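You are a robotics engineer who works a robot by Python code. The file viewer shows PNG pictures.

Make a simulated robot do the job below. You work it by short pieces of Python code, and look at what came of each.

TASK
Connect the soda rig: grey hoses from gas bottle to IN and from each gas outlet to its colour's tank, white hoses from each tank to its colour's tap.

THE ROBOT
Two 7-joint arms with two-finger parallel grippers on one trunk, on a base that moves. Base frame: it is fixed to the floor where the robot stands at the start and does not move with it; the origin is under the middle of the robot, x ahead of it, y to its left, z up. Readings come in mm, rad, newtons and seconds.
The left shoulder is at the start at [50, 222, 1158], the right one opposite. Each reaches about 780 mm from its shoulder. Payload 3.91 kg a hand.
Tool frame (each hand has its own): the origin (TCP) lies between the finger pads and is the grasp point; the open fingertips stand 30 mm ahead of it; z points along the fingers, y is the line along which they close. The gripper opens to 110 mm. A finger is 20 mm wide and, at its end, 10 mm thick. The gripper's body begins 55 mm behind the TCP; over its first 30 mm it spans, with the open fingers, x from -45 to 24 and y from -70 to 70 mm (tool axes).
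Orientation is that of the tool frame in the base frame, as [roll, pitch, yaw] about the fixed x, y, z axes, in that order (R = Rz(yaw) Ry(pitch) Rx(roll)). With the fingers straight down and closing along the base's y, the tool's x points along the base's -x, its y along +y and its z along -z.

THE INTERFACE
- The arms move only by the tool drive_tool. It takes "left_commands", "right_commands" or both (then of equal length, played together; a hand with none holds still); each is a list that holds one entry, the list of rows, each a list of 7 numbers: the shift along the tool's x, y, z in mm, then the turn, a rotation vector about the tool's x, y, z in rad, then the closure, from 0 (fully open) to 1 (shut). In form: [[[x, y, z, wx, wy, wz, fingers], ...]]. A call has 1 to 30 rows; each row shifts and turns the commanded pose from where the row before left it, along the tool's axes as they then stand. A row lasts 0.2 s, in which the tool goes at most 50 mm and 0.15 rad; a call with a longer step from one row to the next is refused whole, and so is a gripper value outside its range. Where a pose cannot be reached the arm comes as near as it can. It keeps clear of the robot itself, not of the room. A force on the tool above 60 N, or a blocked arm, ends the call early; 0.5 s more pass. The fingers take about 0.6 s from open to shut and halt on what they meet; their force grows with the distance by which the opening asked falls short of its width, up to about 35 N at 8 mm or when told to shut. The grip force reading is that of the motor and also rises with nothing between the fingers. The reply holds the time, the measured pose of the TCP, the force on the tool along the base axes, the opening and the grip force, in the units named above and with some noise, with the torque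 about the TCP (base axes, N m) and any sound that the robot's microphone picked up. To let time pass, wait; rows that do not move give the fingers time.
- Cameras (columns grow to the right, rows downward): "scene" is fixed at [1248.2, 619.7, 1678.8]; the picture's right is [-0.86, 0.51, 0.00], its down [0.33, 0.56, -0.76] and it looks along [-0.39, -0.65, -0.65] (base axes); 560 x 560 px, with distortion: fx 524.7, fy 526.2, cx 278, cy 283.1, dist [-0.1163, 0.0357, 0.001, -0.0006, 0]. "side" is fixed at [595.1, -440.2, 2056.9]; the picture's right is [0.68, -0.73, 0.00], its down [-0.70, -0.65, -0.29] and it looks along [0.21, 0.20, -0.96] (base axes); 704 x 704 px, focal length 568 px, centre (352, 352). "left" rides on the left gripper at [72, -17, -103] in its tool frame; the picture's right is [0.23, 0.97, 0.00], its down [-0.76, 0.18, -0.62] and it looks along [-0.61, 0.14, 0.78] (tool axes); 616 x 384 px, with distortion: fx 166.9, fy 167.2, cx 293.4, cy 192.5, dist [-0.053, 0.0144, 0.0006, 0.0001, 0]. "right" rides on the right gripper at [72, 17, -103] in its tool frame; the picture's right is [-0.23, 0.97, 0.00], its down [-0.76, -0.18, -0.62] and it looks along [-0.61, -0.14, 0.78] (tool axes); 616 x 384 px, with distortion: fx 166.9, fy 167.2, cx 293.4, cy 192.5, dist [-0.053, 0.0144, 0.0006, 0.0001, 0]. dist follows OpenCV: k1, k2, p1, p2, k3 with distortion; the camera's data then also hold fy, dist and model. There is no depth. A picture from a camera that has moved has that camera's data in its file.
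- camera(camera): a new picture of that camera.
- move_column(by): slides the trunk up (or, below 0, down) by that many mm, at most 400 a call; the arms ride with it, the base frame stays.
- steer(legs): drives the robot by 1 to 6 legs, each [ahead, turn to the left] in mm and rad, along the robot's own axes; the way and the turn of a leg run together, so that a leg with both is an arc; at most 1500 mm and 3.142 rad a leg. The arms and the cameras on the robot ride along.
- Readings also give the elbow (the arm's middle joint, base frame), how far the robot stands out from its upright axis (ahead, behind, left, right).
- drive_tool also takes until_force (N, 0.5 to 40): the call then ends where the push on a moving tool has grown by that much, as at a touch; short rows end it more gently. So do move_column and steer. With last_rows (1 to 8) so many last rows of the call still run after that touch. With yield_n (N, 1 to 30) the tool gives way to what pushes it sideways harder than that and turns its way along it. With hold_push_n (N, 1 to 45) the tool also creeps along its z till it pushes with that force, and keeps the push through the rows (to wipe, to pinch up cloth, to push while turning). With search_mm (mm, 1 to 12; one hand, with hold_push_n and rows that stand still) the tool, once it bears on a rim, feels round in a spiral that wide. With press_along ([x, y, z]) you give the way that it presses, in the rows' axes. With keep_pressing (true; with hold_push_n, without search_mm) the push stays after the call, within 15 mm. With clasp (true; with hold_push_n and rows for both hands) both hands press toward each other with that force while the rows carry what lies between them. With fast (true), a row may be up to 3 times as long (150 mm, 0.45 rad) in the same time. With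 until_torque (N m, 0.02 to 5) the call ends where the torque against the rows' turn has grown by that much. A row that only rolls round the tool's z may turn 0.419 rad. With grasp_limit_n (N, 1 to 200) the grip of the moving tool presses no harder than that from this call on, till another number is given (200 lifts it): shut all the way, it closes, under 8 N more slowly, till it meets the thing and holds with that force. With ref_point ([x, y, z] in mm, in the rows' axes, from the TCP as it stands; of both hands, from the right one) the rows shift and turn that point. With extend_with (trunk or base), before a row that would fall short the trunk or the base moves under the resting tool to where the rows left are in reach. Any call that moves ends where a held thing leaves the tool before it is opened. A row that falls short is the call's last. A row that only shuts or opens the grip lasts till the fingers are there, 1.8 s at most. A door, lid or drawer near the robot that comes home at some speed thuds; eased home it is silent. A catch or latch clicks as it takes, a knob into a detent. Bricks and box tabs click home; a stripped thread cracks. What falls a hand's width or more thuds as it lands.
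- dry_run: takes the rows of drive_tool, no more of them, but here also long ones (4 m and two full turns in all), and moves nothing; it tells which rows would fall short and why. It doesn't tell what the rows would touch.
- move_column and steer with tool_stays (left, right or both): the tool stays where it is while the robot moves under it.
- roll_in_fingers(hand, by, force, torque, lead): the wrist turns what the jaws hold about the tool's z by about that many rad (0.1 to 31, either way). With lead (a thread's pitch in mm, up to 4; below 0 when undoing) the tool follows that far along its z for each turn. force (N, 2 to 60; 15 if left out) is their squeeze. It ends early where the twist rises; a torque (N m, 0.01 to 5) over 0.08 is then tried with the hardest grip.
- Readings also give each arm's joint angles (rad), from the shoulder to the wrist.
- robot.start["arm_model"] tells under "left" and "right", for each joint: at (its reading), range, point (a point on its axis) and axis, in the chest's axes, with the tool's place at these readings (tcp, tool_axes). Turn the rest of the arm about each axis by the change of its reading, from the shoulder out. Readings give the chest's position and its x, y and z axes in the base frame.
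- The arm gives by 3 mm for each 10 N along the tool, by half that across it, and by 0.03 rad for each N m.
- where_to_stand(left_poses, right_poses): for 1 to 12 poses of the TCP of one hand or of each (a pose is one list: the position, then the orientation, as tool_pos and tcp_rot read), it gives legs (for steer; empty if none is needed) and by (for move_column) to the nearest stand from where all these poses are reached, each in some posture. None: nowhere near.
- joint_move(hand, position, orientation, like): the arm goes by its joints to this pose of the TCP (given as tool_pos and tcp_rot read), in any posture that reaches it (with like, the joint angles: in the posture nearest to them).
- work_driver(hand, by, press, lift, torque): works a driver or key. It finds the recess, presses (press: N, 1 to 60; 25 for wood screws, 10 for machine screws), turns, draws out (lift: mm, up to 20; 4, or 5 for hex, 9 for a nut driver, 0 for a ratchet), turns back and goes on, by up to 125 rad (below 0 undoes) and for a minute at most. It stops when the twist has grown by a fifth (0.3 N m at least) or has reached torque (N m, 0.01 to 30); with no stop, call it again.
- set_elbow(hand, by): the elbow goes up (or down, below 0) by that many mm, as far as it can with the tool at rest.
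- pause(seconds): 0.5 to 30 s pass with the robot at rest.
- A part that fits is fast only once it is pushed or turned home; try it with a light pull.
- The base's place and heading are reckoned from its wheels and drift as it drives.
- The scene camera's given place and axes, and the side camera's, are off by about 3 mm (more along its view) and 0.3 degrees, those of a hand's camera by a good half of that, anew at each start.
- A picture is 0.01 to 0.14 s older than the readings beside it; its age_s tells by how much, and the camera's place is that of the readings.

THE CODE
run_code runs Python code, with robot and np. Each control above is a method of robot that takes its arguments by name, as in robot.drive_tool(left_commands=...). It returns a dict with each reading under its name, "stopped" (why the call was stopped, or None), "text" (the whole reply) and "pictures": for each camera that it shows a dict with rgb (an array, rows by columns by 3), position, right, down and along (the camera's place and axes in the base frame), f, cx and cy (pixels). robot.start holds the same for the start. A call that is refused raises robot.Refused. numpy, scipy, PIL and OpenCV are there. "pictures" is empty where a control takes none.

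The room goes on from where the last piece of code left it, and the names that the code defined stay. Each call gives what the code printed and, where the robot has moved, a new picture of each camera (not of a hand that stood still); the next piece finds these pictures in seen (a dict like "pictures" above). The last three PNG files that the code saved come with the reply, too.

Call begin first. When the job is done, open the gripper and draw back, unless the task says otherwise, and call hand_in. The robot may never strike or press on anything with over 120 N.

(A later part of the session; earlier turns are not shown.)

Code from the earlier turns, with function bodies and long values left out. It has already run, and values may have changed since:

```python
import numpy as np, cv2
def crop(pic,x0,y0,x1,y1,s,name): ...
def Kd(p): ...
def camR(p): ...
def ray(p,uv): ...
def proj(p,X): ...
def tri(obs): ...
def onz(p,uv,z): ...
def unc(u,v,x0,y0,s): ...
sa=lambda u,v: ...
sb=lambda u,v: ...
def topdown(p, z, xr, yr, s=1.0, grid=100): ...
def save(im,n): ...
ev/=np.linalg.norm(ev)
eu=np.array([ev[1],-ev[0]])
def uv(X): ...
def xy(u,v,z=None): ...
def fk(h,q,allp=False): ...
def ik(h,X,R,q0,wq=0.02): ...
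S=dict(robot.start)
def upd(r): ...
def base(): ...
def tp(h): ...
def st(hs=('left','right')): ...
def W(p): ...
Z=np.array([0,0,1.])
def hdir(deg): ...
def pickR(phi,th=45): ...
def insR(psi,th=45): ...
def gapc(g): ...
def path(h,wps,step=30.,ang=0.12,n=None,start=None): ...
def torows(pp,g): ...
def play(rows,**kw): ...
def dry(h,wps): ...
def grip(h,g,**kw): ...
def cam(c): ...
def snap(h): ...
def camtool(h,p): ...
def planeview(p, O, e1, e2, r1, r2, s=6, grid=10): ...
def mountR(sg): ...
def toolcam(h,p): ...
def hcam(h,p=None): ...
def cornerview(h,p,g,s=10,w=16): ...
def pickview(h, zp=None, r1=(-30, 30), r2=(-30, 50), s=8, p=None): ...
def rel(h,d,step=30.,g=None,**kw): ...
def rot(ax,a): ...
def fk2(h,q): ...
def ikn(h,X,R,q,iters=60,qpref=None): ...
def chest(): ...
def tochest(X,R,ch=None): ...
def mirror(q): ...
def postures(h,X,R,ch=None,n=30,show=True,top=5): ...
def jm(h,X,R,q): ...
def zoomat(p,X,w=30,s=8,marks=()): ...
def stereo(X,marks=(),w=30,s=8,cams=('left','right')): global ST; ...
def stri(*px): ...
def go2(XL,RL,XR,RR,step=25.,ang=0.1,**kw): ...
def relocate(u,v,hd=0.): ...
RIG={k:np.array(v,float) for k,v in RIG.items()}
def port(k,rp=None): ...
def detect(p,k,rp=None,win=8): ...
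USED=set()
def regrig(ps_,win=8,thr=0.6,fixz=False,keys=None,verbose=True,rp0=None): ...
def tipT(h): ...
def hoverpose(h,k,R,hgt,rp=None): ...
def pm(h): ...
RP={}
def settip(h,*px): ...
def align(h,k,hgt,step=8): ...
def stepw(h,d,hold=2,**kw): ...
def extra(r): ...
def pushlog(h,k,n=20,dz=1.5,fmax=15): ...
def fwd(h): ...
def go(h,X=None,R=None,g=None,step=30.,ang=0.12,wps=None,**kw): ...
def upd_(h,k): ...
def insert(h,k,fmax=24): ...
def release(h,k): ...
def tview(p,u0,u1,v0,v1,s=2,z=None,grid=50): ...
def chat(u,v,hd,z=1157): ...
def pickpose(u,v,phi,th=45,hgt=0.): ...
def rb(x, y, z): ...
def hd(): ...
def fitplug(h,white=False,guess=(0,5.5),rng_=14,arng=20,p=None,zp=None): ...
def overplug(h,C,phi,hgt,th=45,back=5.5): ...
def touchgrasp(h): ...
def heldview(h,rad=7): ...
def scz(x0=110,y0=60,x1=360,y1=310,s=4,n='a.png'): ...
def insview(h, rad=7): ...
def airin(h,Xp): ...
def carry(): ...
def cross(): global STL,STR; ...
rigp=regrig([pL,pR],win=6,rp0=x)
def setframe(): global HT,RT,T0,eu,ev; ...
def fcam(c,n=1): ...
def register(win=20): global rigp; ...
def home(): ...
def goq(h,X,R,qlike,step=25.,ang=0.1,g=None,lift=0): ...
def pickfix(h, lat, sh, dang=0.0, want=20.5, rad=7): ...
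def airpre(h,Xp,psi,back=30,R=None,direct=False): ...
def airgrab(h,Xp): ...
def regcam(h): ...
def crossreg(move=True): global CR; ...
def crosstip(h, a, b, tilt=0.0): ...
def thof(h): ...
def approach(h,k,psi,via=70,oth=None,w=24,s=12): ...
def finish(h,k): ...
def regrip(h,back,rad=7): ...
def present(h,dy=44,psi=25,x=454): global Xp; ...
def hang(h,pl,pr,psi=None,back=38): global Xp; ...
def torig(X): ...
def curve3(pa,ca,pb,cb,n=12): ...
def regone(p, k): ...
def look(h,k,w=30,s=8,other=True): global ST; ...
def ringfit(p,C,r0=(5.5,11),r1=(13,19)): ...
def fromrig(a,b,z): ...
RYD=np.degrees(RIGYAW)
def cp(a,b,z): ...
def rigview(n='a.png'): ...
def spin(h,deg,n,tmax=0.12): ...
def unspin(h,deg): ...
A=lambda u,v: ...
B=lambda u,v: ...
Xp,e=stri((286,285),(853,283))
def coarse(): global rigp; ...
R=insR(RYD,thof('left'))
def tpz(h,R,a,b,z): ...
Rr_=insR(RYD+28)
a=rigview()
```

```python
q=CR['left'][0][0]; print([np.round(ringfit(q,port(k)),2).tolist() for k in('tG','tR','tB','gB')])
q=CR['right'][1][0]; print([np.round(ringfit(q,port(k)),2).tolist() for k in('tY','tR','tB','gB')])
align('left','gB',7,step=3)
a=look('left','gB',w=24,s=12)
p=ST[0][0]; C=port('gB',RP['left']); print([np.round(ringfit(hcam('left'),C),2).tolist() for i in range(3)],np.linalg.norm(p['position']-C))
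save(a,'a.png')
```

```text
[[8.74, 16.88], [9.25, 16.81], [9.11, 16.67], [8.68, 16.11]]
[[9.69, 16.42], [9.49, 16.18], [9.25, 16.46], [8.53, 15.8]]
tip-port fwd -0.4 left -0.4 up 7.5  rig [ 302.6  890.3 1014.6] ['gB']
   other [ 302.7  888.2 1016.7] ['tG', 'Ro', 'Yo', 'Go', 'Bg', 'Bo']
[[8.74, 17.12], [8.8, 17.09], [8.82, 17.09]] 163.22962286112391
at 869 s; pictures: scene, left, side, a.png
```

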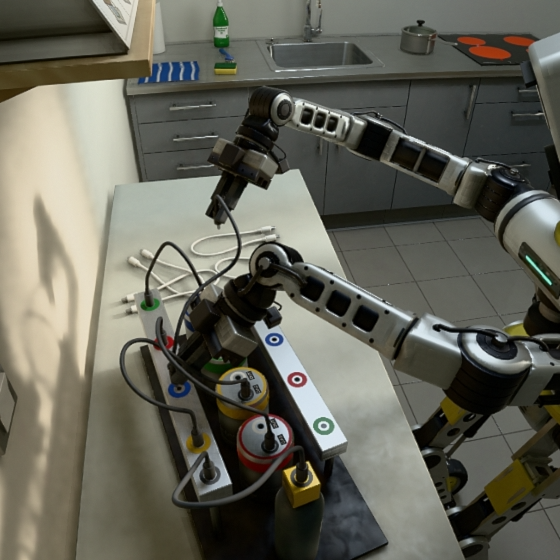

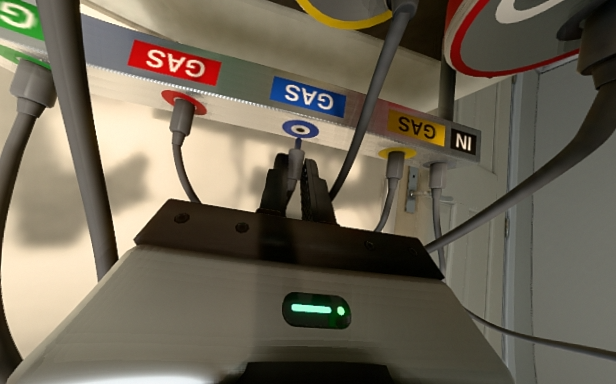

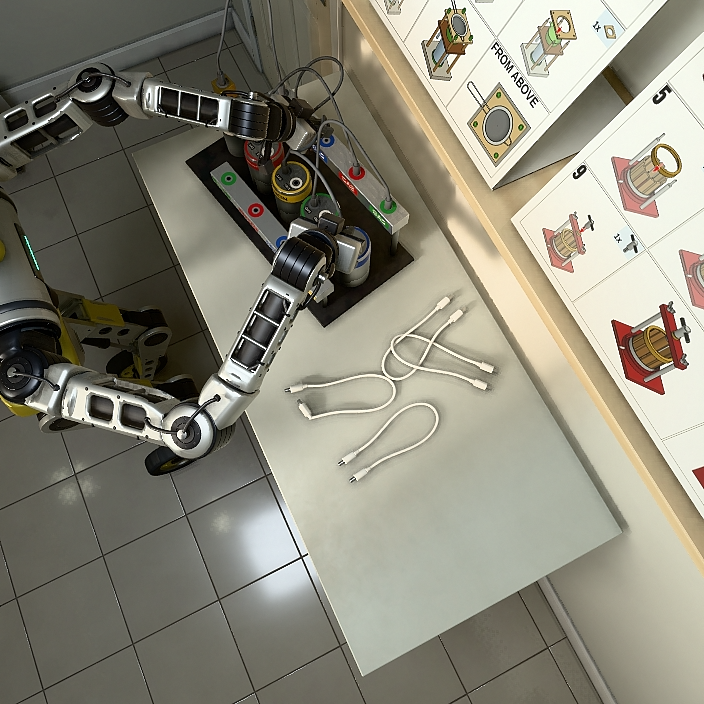

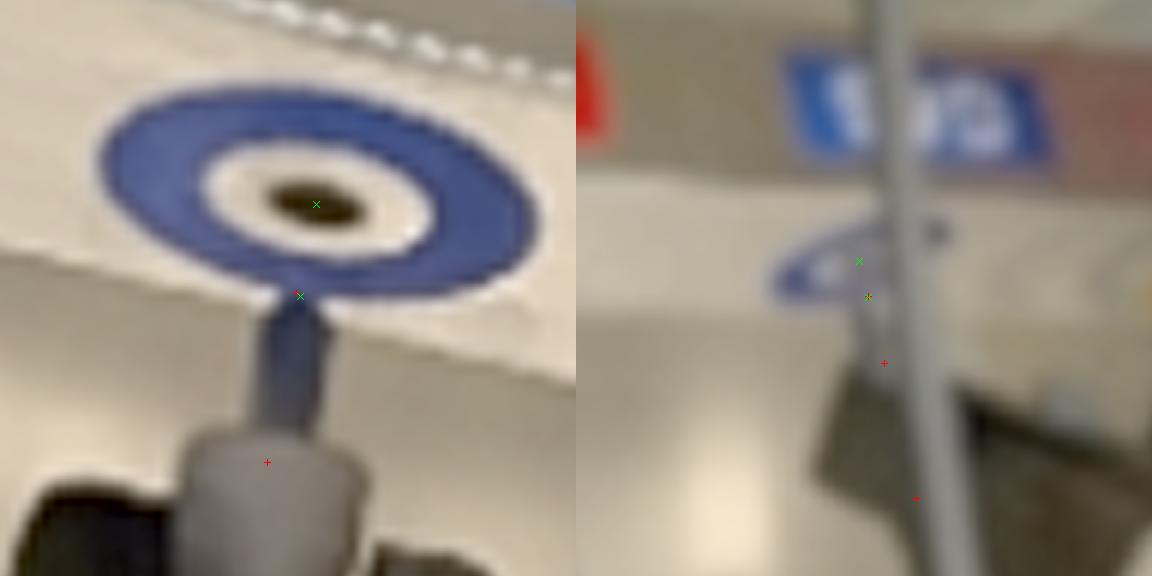

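```python
import inspect
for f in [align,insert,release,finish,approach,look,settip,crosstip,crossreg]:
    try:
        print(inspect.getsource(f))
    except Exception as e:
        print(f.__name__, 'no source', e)
print(st())
print(RP)
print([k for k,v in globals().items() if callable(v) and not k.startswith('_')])
```

```text
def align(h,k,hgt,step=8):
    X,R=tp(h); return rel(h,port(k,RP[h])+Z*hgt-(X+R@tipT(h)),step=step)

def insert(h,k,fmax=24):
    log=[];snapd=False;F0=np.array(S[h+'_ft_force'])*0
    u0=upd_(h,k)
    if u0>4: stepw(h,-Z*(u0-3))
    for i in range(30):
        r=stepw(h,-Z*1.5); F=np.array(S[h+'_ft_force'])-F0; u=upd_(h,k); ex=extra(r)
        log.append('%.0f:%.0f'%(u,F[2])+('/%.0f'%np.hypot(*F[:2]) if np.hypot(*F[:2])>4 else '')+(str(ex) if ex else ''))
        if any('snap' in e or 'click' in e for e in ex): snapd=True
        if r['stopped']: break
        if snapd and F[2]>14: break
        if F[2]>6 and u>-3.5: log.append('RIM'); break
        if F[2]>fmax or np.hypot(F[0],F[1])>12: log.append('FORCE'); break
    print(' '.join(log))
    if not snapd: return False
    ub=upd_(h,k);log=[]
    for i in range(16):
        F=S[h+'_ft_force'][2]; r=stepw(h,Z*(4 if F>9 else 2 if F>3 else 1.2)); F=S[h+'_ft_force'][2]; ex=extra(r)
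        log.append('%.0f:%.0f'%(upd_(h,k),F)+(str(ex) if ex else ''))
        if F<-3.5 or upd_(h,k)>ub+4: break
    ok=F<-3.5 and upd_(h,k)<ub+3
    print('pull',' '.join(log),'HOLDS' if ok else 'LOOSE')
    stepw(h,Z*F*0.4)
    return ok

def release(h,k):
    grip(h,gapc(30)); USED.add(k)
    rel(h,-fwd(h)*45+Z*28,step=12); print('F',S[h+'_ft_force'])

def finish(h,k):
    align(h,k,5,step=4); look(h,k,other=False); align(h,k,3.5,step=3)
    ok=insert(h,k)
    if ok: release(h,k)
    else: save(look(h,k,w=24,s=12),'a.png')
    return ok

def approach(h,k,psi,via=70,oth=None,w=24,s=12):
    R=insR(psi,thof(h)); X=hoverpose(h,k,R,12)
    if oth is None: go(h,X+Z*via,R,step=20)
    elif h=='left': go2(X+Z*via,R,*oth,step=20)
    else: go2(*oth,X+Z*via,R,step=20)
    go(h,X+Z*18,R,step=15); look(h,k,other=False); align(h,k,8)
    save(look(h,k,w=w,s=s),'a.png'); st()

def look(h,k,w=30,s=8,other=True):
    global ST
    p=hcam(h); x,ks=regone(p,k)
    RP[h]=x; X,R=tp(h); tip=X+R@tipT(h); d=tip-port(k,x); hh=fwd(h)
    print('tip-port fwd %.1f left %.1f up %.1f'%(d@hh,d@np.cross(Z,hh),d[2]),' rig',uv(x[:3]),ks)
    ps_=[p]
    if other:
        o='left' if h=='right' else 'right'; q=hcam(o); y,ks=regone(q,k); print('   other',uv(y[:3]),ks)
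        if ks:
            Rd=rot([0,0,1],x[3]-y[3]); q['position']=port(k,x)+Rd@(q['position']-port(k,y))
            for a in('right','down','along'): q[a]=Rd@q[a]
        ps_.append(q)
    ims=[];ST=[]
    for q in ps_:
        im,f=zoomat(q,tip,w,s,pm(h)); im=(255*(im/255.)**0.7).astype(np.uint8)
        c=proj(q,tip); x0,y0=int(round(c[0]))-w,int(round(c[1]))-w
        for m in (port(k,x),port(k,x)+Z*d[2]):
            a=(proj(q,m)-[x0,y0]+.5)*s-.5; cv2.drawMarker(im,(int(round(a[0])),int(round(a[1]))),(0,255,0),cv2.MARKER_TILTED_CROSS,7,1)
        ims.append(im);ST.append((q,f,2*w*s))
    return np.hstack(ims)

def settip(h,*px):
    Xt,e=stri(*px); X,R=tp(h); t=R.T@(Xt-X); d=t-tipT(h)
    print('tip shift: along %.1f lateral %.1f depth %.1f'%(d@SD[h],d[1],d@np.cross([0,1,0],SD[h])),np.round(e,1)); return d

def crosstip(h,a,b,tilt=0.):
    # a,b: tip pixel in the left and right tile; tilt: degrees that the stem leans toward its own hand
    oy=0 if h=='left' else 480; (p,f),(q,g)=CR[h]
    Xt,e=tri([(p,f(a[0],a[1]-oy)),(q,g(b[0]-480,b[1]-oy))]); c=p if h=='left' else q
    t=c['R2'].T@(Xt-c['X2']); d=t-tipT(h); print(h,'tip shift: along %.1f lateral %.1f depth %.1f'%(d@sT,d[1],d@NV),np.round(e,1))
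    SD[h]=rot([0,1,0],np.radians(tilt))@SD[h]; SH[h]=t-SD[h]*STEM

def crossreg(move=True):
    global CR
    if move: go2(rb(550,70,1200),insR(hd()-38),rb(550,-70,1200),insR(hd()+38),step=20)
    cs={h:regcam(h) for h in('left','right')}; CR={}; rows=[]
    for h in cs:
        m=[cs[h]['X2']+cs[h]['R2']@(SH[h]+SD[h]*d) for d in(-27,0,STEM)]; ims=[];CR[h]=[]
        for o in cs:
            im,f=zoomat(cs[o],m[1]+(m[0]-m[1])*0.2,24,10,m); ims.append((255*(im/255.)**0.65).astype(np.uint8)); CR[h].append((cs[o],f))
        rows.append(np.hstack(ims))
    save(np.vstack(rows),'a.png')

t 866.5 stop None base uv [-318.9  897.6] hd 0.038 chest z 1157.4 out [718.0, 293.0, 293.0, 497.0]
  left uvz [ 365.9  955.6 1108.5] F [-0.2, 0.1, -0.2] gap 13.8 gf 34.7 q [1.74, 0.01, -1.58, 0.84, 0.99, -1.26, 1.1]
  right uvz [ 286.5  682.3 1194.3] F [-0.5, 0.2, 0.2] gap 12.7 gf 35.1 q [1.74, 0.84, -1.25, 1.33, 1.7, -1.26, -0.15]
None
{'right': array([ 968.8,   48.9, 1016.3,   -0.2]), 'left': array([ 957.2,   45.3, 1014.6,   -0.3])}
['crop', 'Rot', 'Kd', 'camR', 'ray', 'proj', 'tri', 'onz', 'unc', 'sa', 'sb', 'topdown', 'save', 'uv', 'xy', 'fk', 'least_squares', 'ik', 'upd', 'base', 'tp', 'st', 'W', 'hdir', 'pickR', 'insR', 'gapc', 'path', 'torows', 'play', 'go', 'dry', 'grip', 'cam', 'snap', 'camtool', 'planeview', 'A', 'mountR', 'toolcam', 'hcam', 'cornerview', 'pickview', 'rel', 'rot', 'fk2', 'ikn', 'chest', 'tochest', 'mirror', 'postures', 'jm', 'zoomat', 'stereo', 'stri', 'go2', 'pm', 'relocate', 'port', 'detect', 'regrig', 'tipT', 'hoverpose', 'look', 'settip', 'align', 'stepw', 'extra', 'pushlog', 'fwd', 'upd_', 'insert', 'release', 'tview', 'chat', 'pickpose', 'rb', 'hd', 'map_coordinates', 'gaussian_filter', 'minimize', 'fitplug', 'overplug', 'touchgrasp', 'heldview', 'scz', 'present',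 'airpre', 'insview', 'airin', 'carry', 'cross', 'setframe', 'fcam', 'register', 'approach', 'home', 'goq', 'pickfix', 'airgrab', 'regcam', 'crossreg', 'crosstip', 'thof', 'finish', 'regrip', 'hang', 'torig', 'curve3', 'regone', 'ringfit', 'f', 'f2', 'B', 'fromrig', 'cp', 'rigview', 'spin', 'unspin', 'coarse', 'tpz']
at 869 s; pictures: none, as the robot has not moved
```

```python
save(look('left','gB',w=30,s=12,other=False),'a.png')
print(RP)
```

```text
tip-port fwd -0.4 left -0.4 up 7.5  rig [ 302.6  890.3 1014.6] ['gB']
{'right': array([ 968.8,   48.9, 1016.3,   -0.2]), 'left': array([ 957.1,   45.3, 1014.6,   -0.3])}
at 873 s; pictures: a.png
```

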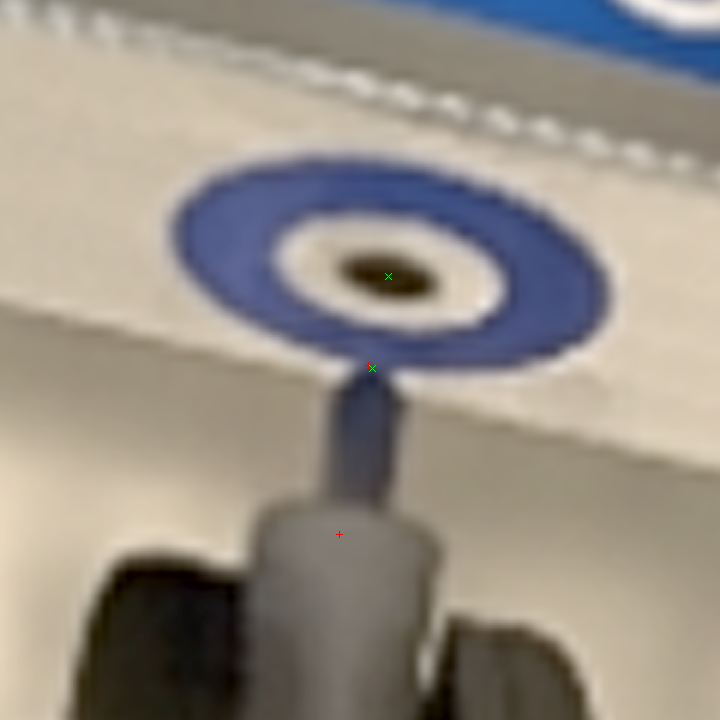

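```python
RP['left'][:3]+=-fwd('left')*1.3+Z*0.6
align('left','gB',4,step=3)
ok=insert('left','gB')
p=hcam('left'); X,R=tp('left'); tip=X+R@tipT('left')
im,f=zoomat(p,tip,30,12,pm('left')); save((255*(im/255.)**0.7).astype(np.uint8),'a.png'); st()
```

```text
2:-0 1:1 -0:1 -1:3 -2:2 -4:4 -5:4 -7:4 -7:4 -7:7 -8:8 -8:9 -9:10 -9:12 -9:14 -13:12['heard: snap'] -13:14 -13:15
pull -13:10 -13:4 -13:2 -13:-1 -13:-2 -13:-3 -13:-5 HOLDS
t 895.7 stop None base uv [-318.9  897.6] hd 0.038 chest z 1157.8 out [716.0, 293.0, 293.0, 497.0]
  left uvz [ 365.2  953.9 1088.3] F [-1.8, -3.1, -3.7] gap 13.7 gf 34.8 q [1.7, 0.03, -1.58, 0.88, 0.96, -1.25, 1.13]
  right uvz [ 286.7  682.  1193.5] F [-0.3, 0.2, -0.7] gap 12.7 gf 35.2 q [1.74, 0.84, -1.25, 1.33, 1.7, -1.26, -0.15]
at 896 s; pictures: scene, left, side, a.png
```

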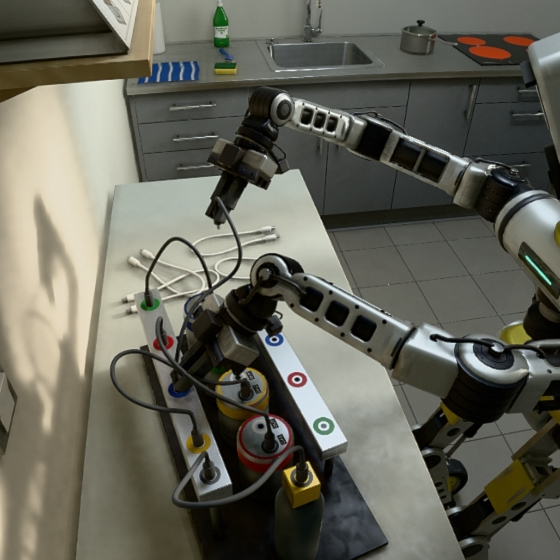

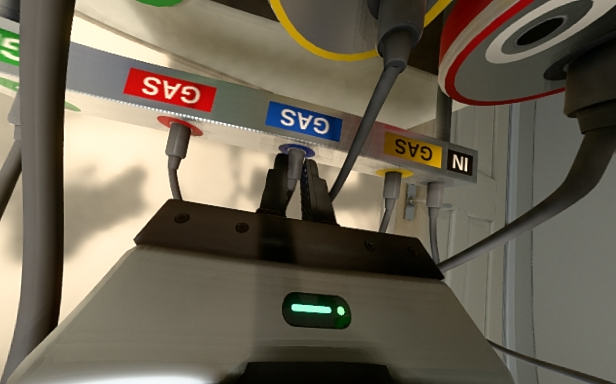

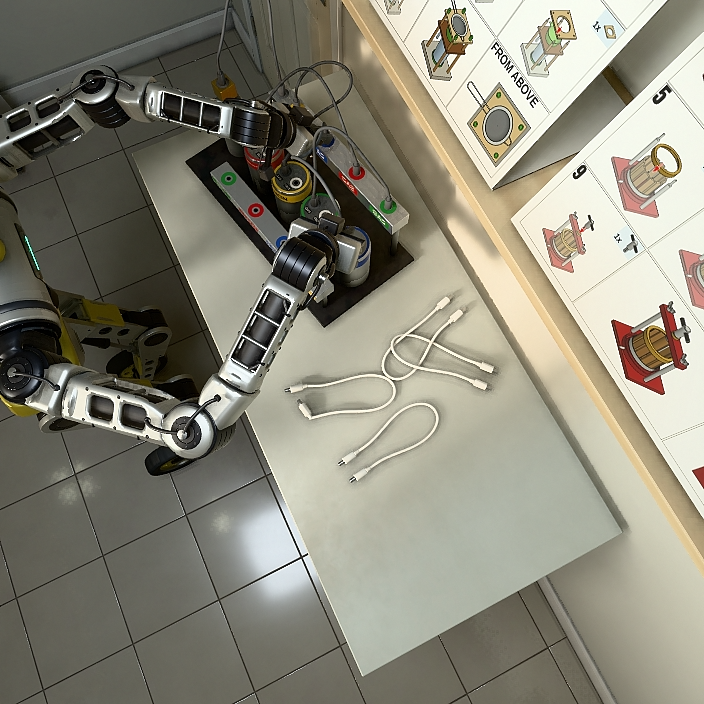

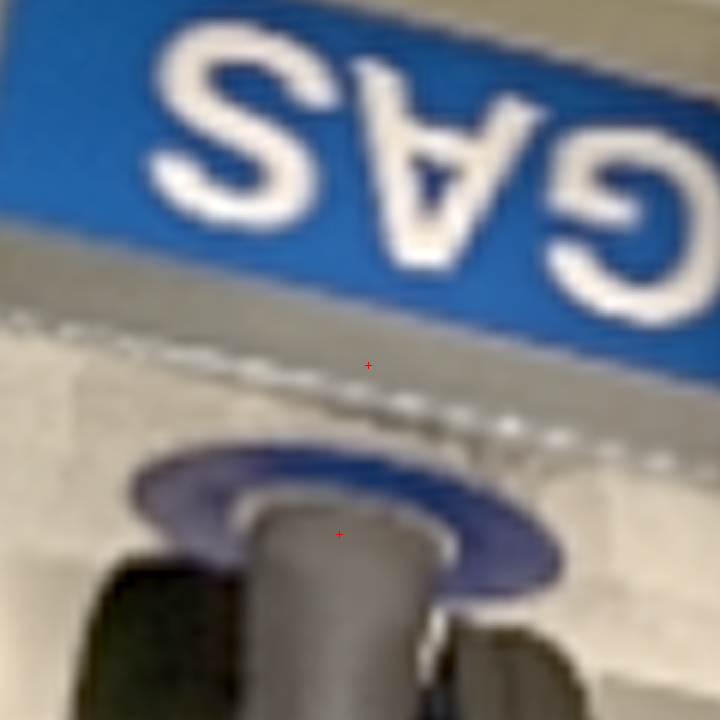

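```python
release('left','gB'); st()
rel('left',-fwd('left')*40+Z*35,step=12); st()
save(rigview(),'a.png')
```

```text
F [0.3, 0.2, 0.2]
t 902.2 stop None base uv [-318.9  897.6] hd 0.038 chest z 1157.8 out [673.0, 293.0, 299.0, 497.0]
  left uvz [ 319.2  946.6 1117.6] F [0.3, 0.2, 0.2] gap 30.3 gf 0.1 q [1.76, 0.12, -1.55, 1.15, 0.94, -1.4, 1.26]
  right uvz [ 286.2  682.2 1193.7] F [-0.2, 0.8, -0.2] gap 12.7 gf 34.4 q [1.74, 0.84, -1.25, 1.33, 1.7, -1.26, -0.15]
t 903.7 stop None base uv [-318.9  897.6] hd 0.038 chest z 1157.8 out [635.0, 293.0, 307.0, 497.0]
  left uvz [ 283.5  937.5 1153.4] F [0.4, 0.2, -0.1] gap 30.3 gf 0.1 q [1.83, 0.15, -1.53, 1.3, 1.0, -1.52, 1.32]
  right uvz [ 286.2  682.2 1193.7] F [-0.9, 0.3, 0.0] gap 12.7 gf 34.7 q [1.74, 0.84, -1.25, 1.33, 1.7, -1.26, -0.15]
at 905 s; pictures: scene, left, side, a.png
```

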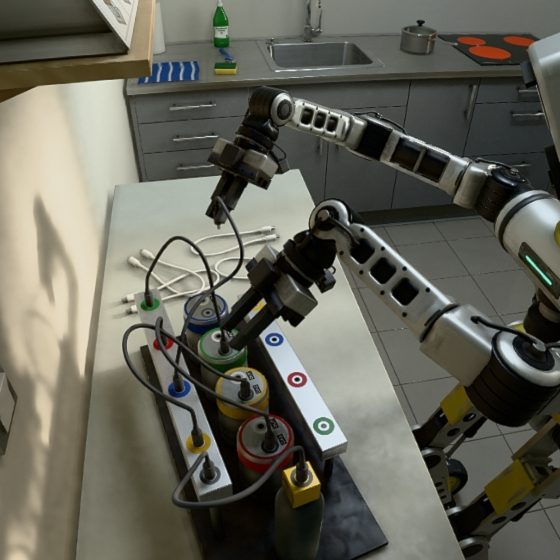

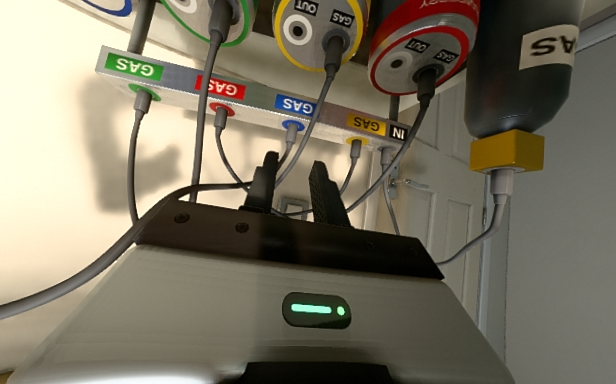

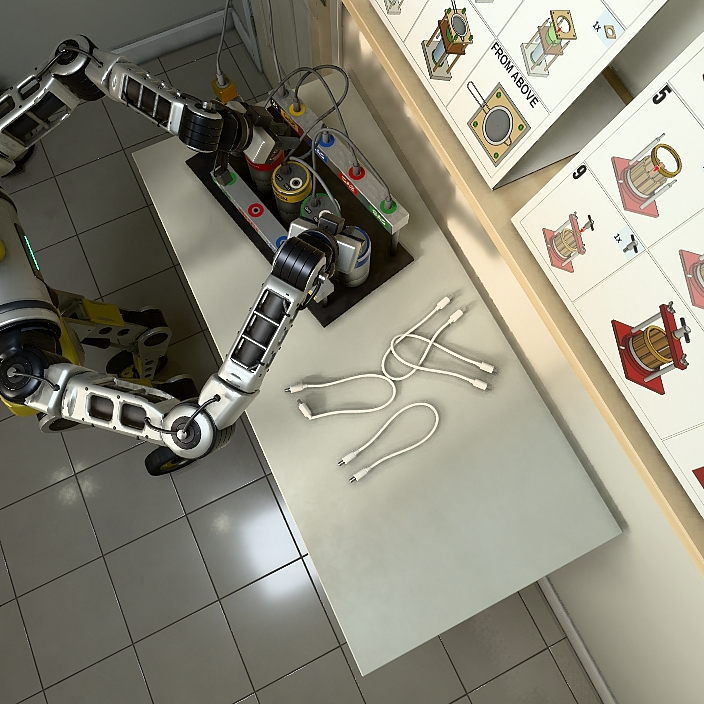

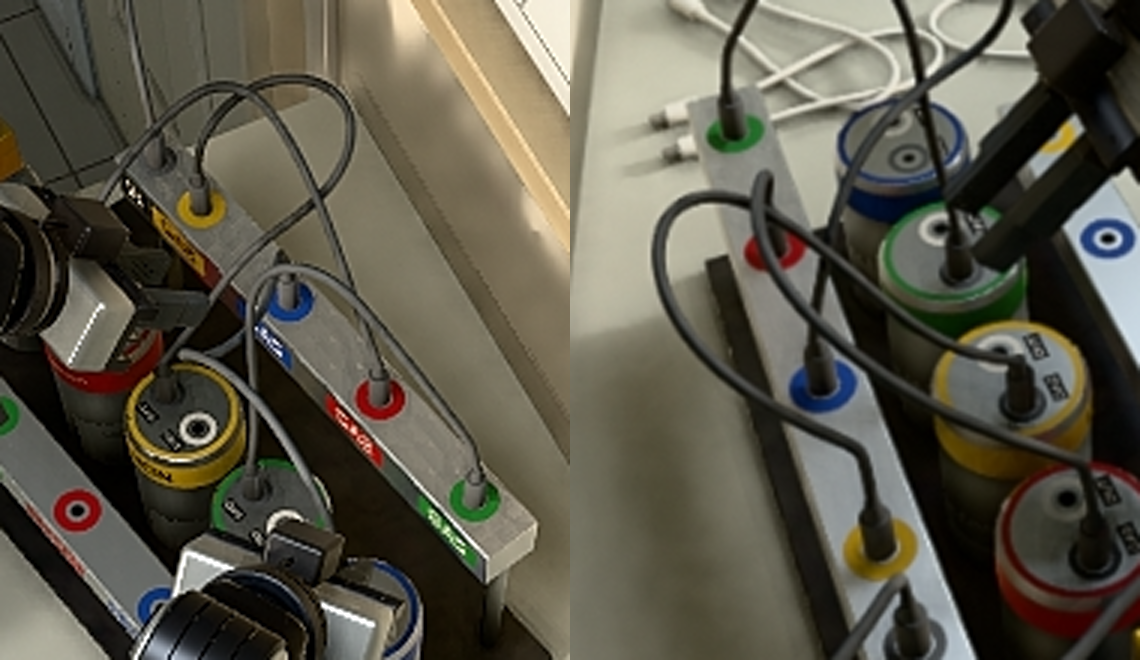

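```python
rel('left',-fwd('left')*90+Z*55,step=18); 
go('left',rb(450,150,1230),insR(hd()-20),step=20); st()
save(rigview(),'a.png'); scz(90,170,340,420,4,'b.png')
```

```text
t 912.4 stop None base uv [-318.9  897.6] hd 0.038 chest z 1159.3 out [630.0, 293.0, 505.0, 498.0]
  left uvz [ 125.5 1062.8 1229.7] F [1.2, 0.2, -0.5] gap 30.3 gf 0.0 q [1.87, 0.87, -1.15, 2.03, 1.45, -1.54, 0.84]
  right uvz [ 286.4  682.3 1193.5] F [0.1, -0.4, 0.3] gap 12.7 gf 35.3 q [1.74, 0.84, -1.25, 1.34, 1.7, -1.25, -0.14]
at 914 s; pictures: scene, left, side, a.png, b.png
```

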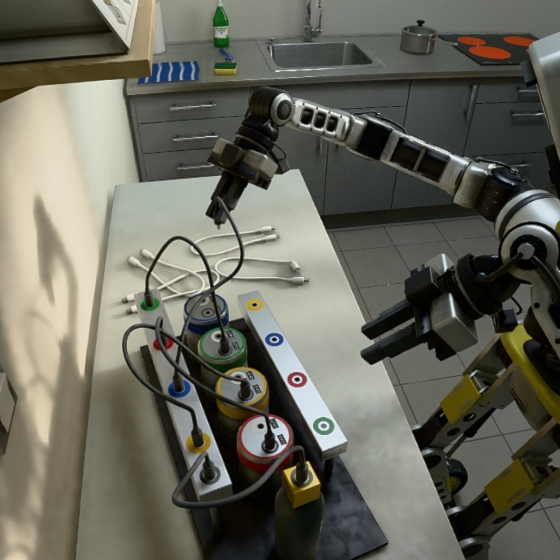

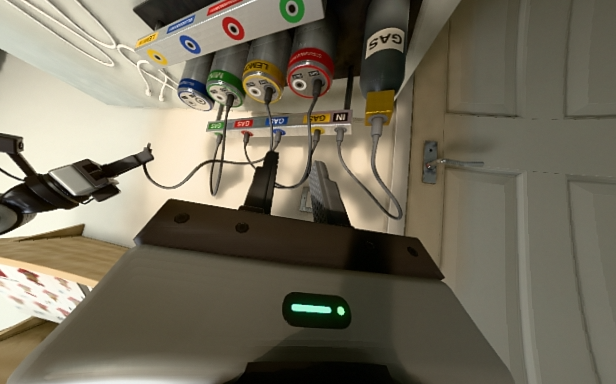

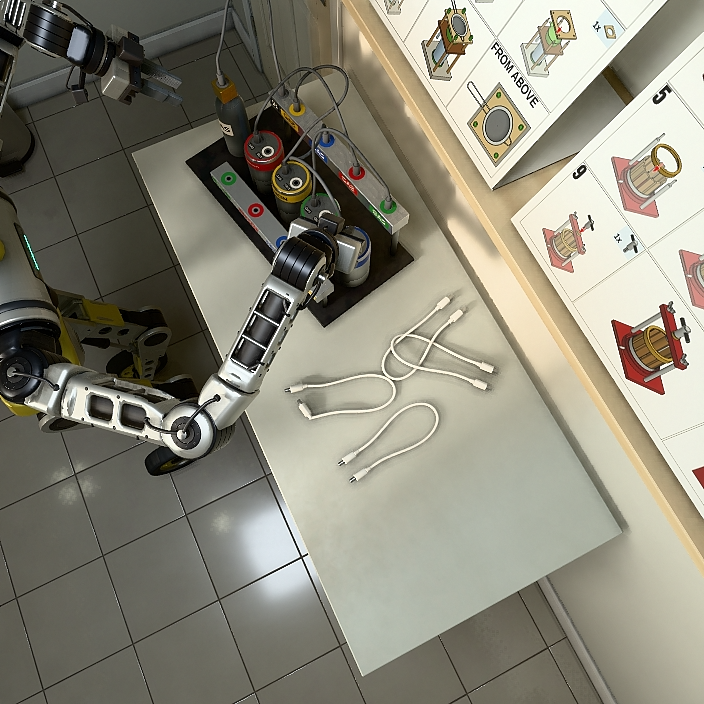

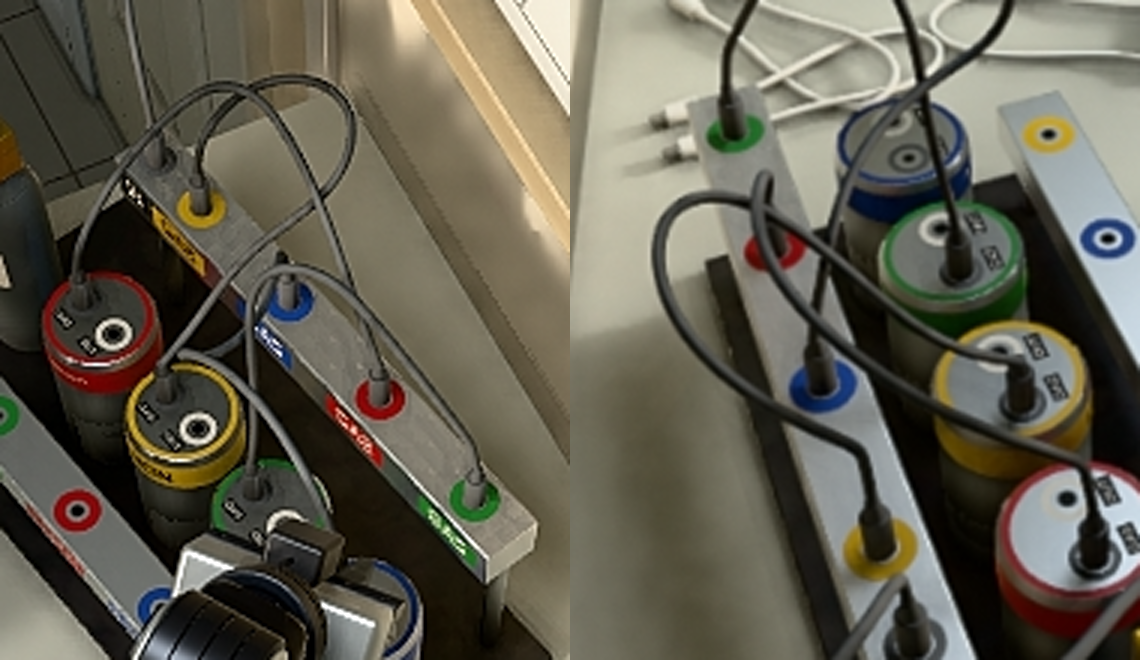

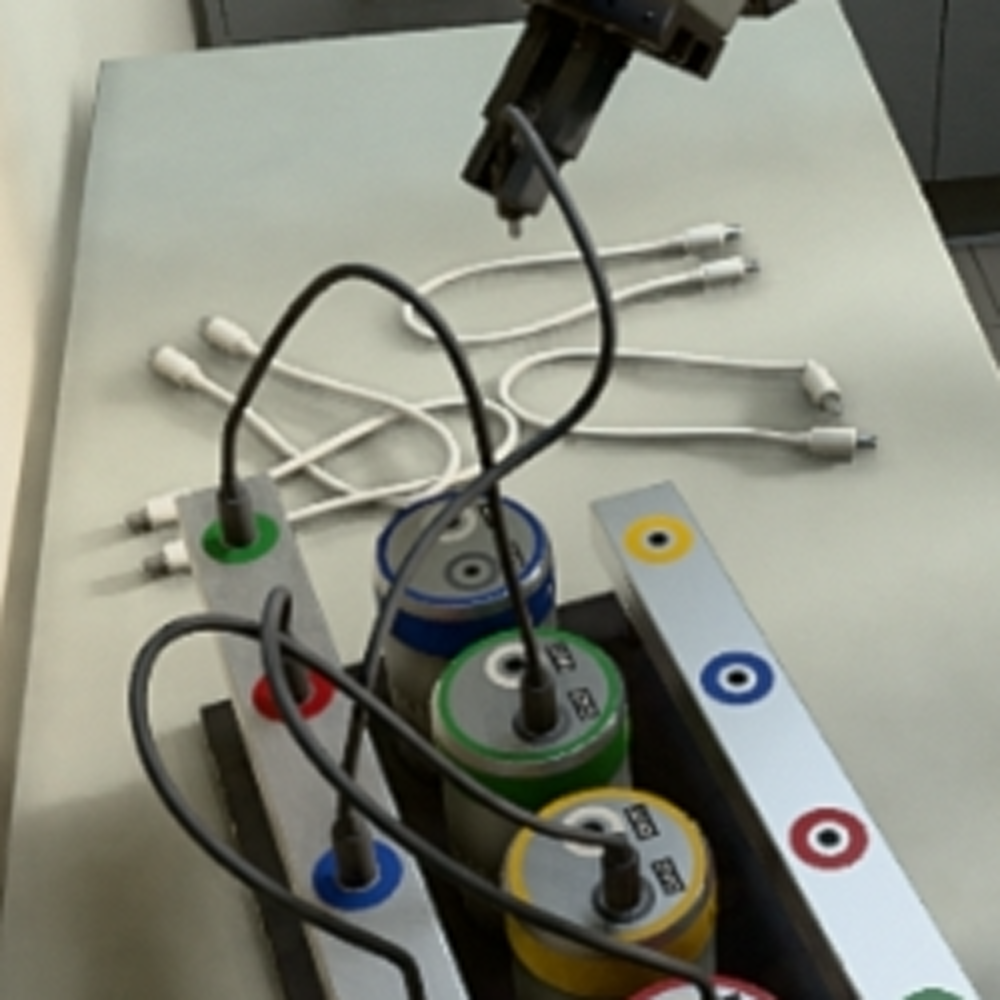

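```python
approach('right','Bg',25,via=90)
scz(90,170,340,420,4,'b.png')
```

```text
tip-port fwd 0.5 left 0.6 up 27.2  rig [ 302.5  889.1 1016. ] ['Ro', 'Yo', 'Go', 'Bg', 'Bo']
tip-port fwd 0.2 left -0.2 up 8.8  rig [ 302.5  888.4 1014.9] ['Ro', 'Yo', 'Go', 'Bg']
   other [ 302.4  887.9 1014.2] ['tR', 'tB', 'tY', 'Ro', 'Yo', 'Go', 'Bg']
t 921.9 stop None base uv [-318.9  897.6] hd 0.038 chest z 1159.6 out [665.0, 293.0, 505.0, 466.0]
  left uvz [ 126.  1062.7 1229.6] F [0.0, 0.6, 0.7] gap 30.3 gf 0.0 q [1.88, 0.87, -1.17, 2.03, 1.45, -1.53, 0.84]
  right uvz [ 319.6  754.2 1068.1] F [-0.7, -0.3, 0.1] gap 12.7 gf 34.9 q [1.58, 0.7, -1.44, 1.46, 1.27, -0.98, 0.43]
at 922 s; pictures: scene, right, side, a.png, b.png
```

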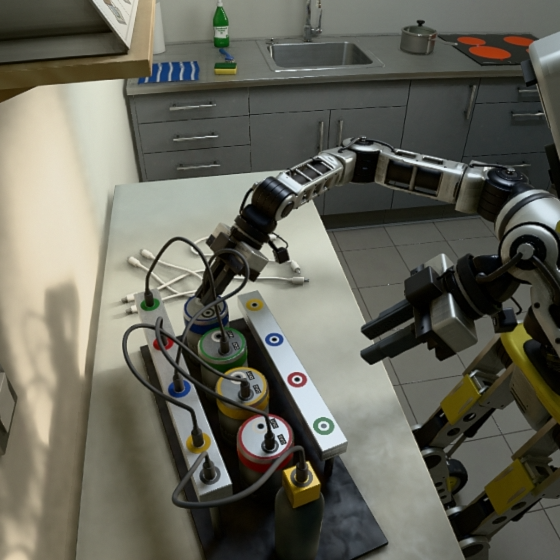

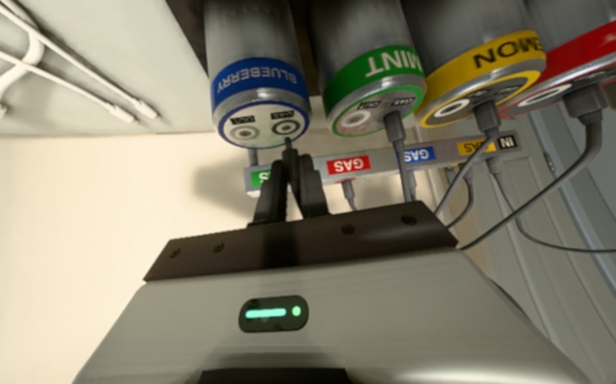

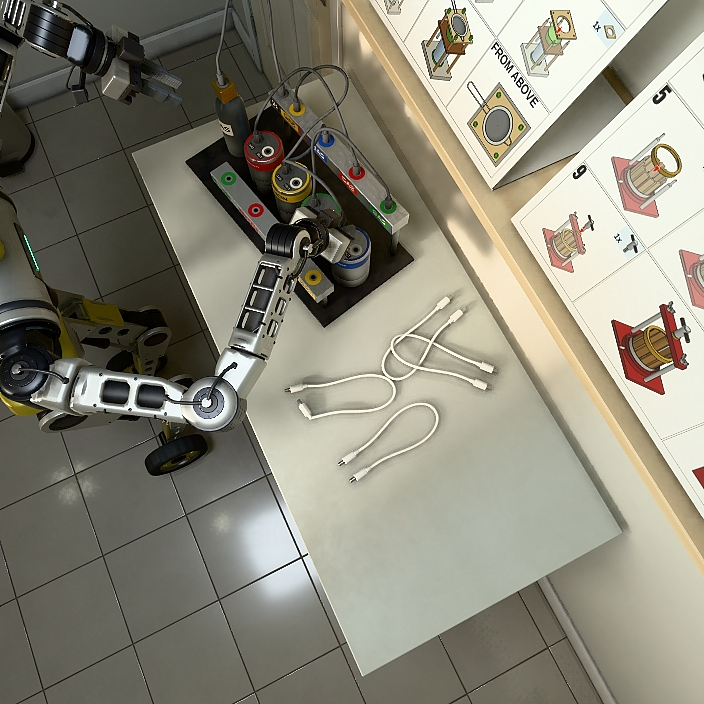

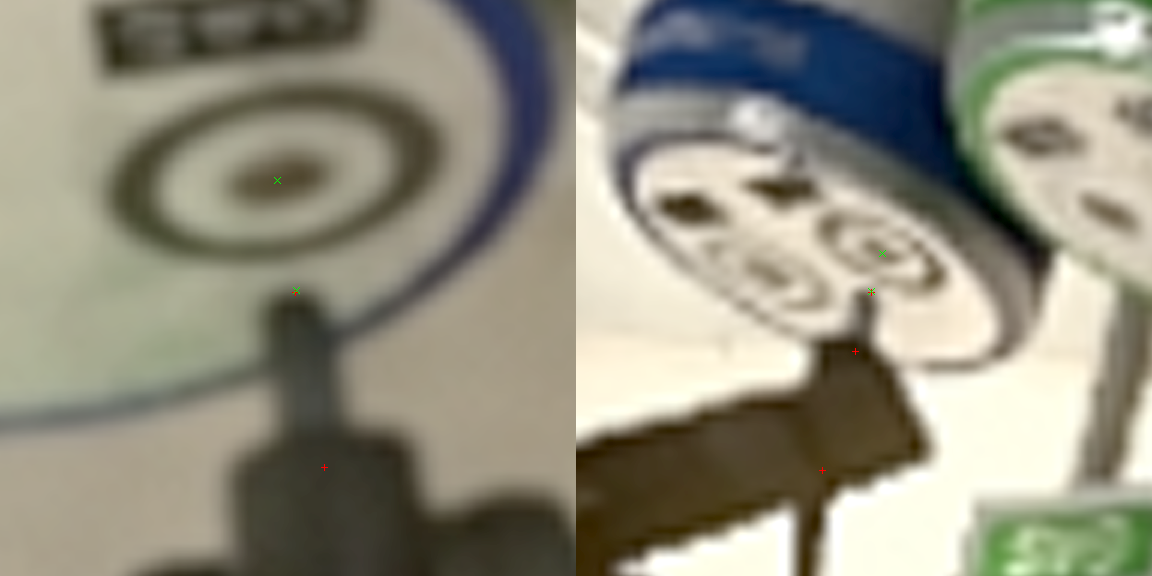

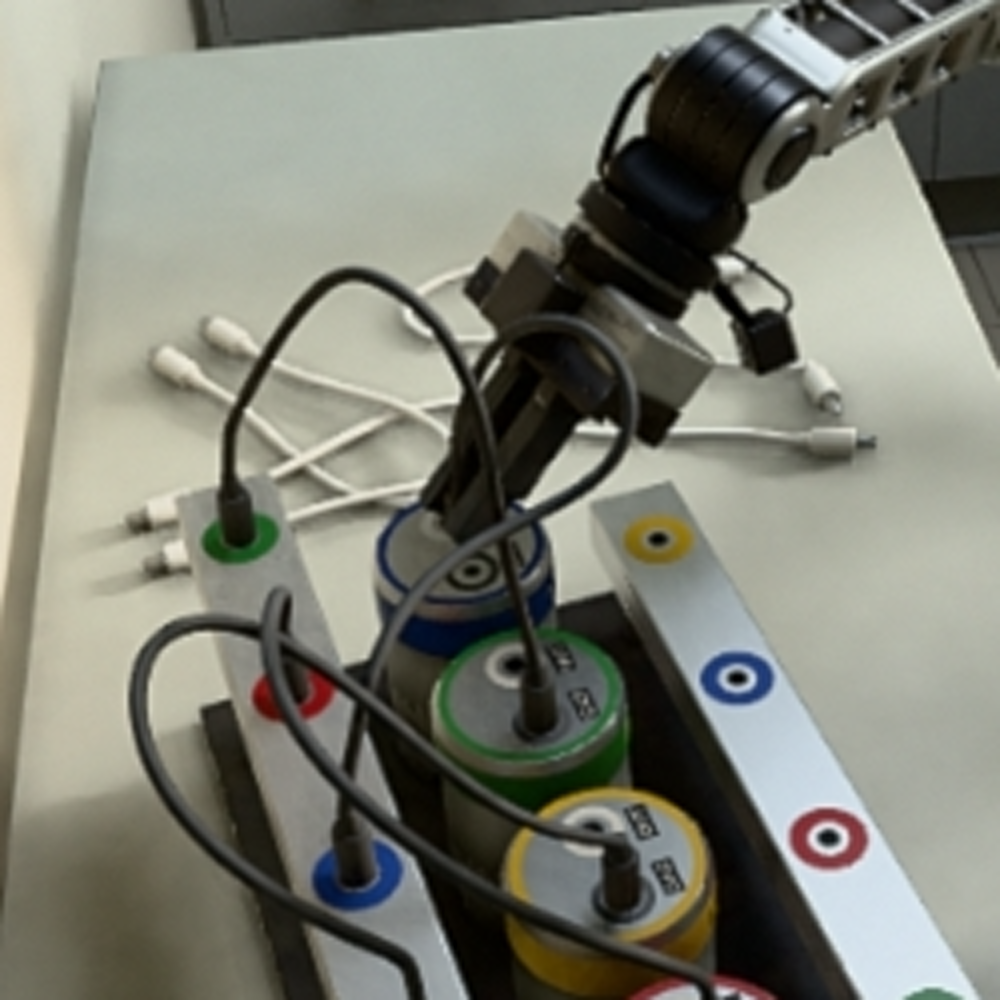

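```python
ok=finish('right','Bg'); print(ok)
if ok:
    rel('right',-fwd('right')*70+Z*20,step=15)
st(); save(rigview(),'a.png'); scz(90,170,340,420,4,'b.png')
```

```text
tip-port fwd -1.0 left -0.2 up 5.2  rig [ 303.2  887.9 1015.8] ['Ro', 'Yo', 'Go', 'Bg', 'Bo']
2:-0 1:-0 -1:-0 -3:2 -3:3 -4:4 -7:4 -7:6 -7:6 -7:8 -8:9 -8:10 -9:11 -10:14 -14:10['heard: snap'] -14:11 -14:14
pull -14:8 -14:6 -14:4 -14:2 -14:0 -14:-3 -14:-7 HOLDS
F [0.0, -0.2, 0.1]
True
t 945.0 stop None base uv [-318.9  897.6] hd 0.038 chest z 1158.4 out [562.0, 293.0, 505.0, 537.0]
  left uvz [ 127.5 1062.6 1230.1] F [0.5, 0.5, 0.0] gap 30.3 gf 0.0 q [1.88, 0.87, -1.17, 2.03, 1.45, -1.53, 0.84]
  right uvz [ 214.9  705.8 1095. ] F [1.1, 1.0, 0.8] gap 29.4 gf 0.0 q [1.59, 1.05, -1.35, 1.95, 1.28, -1.1, 0.56]
at 945 s; pictures: scene, right, side, a.png, b.png
```

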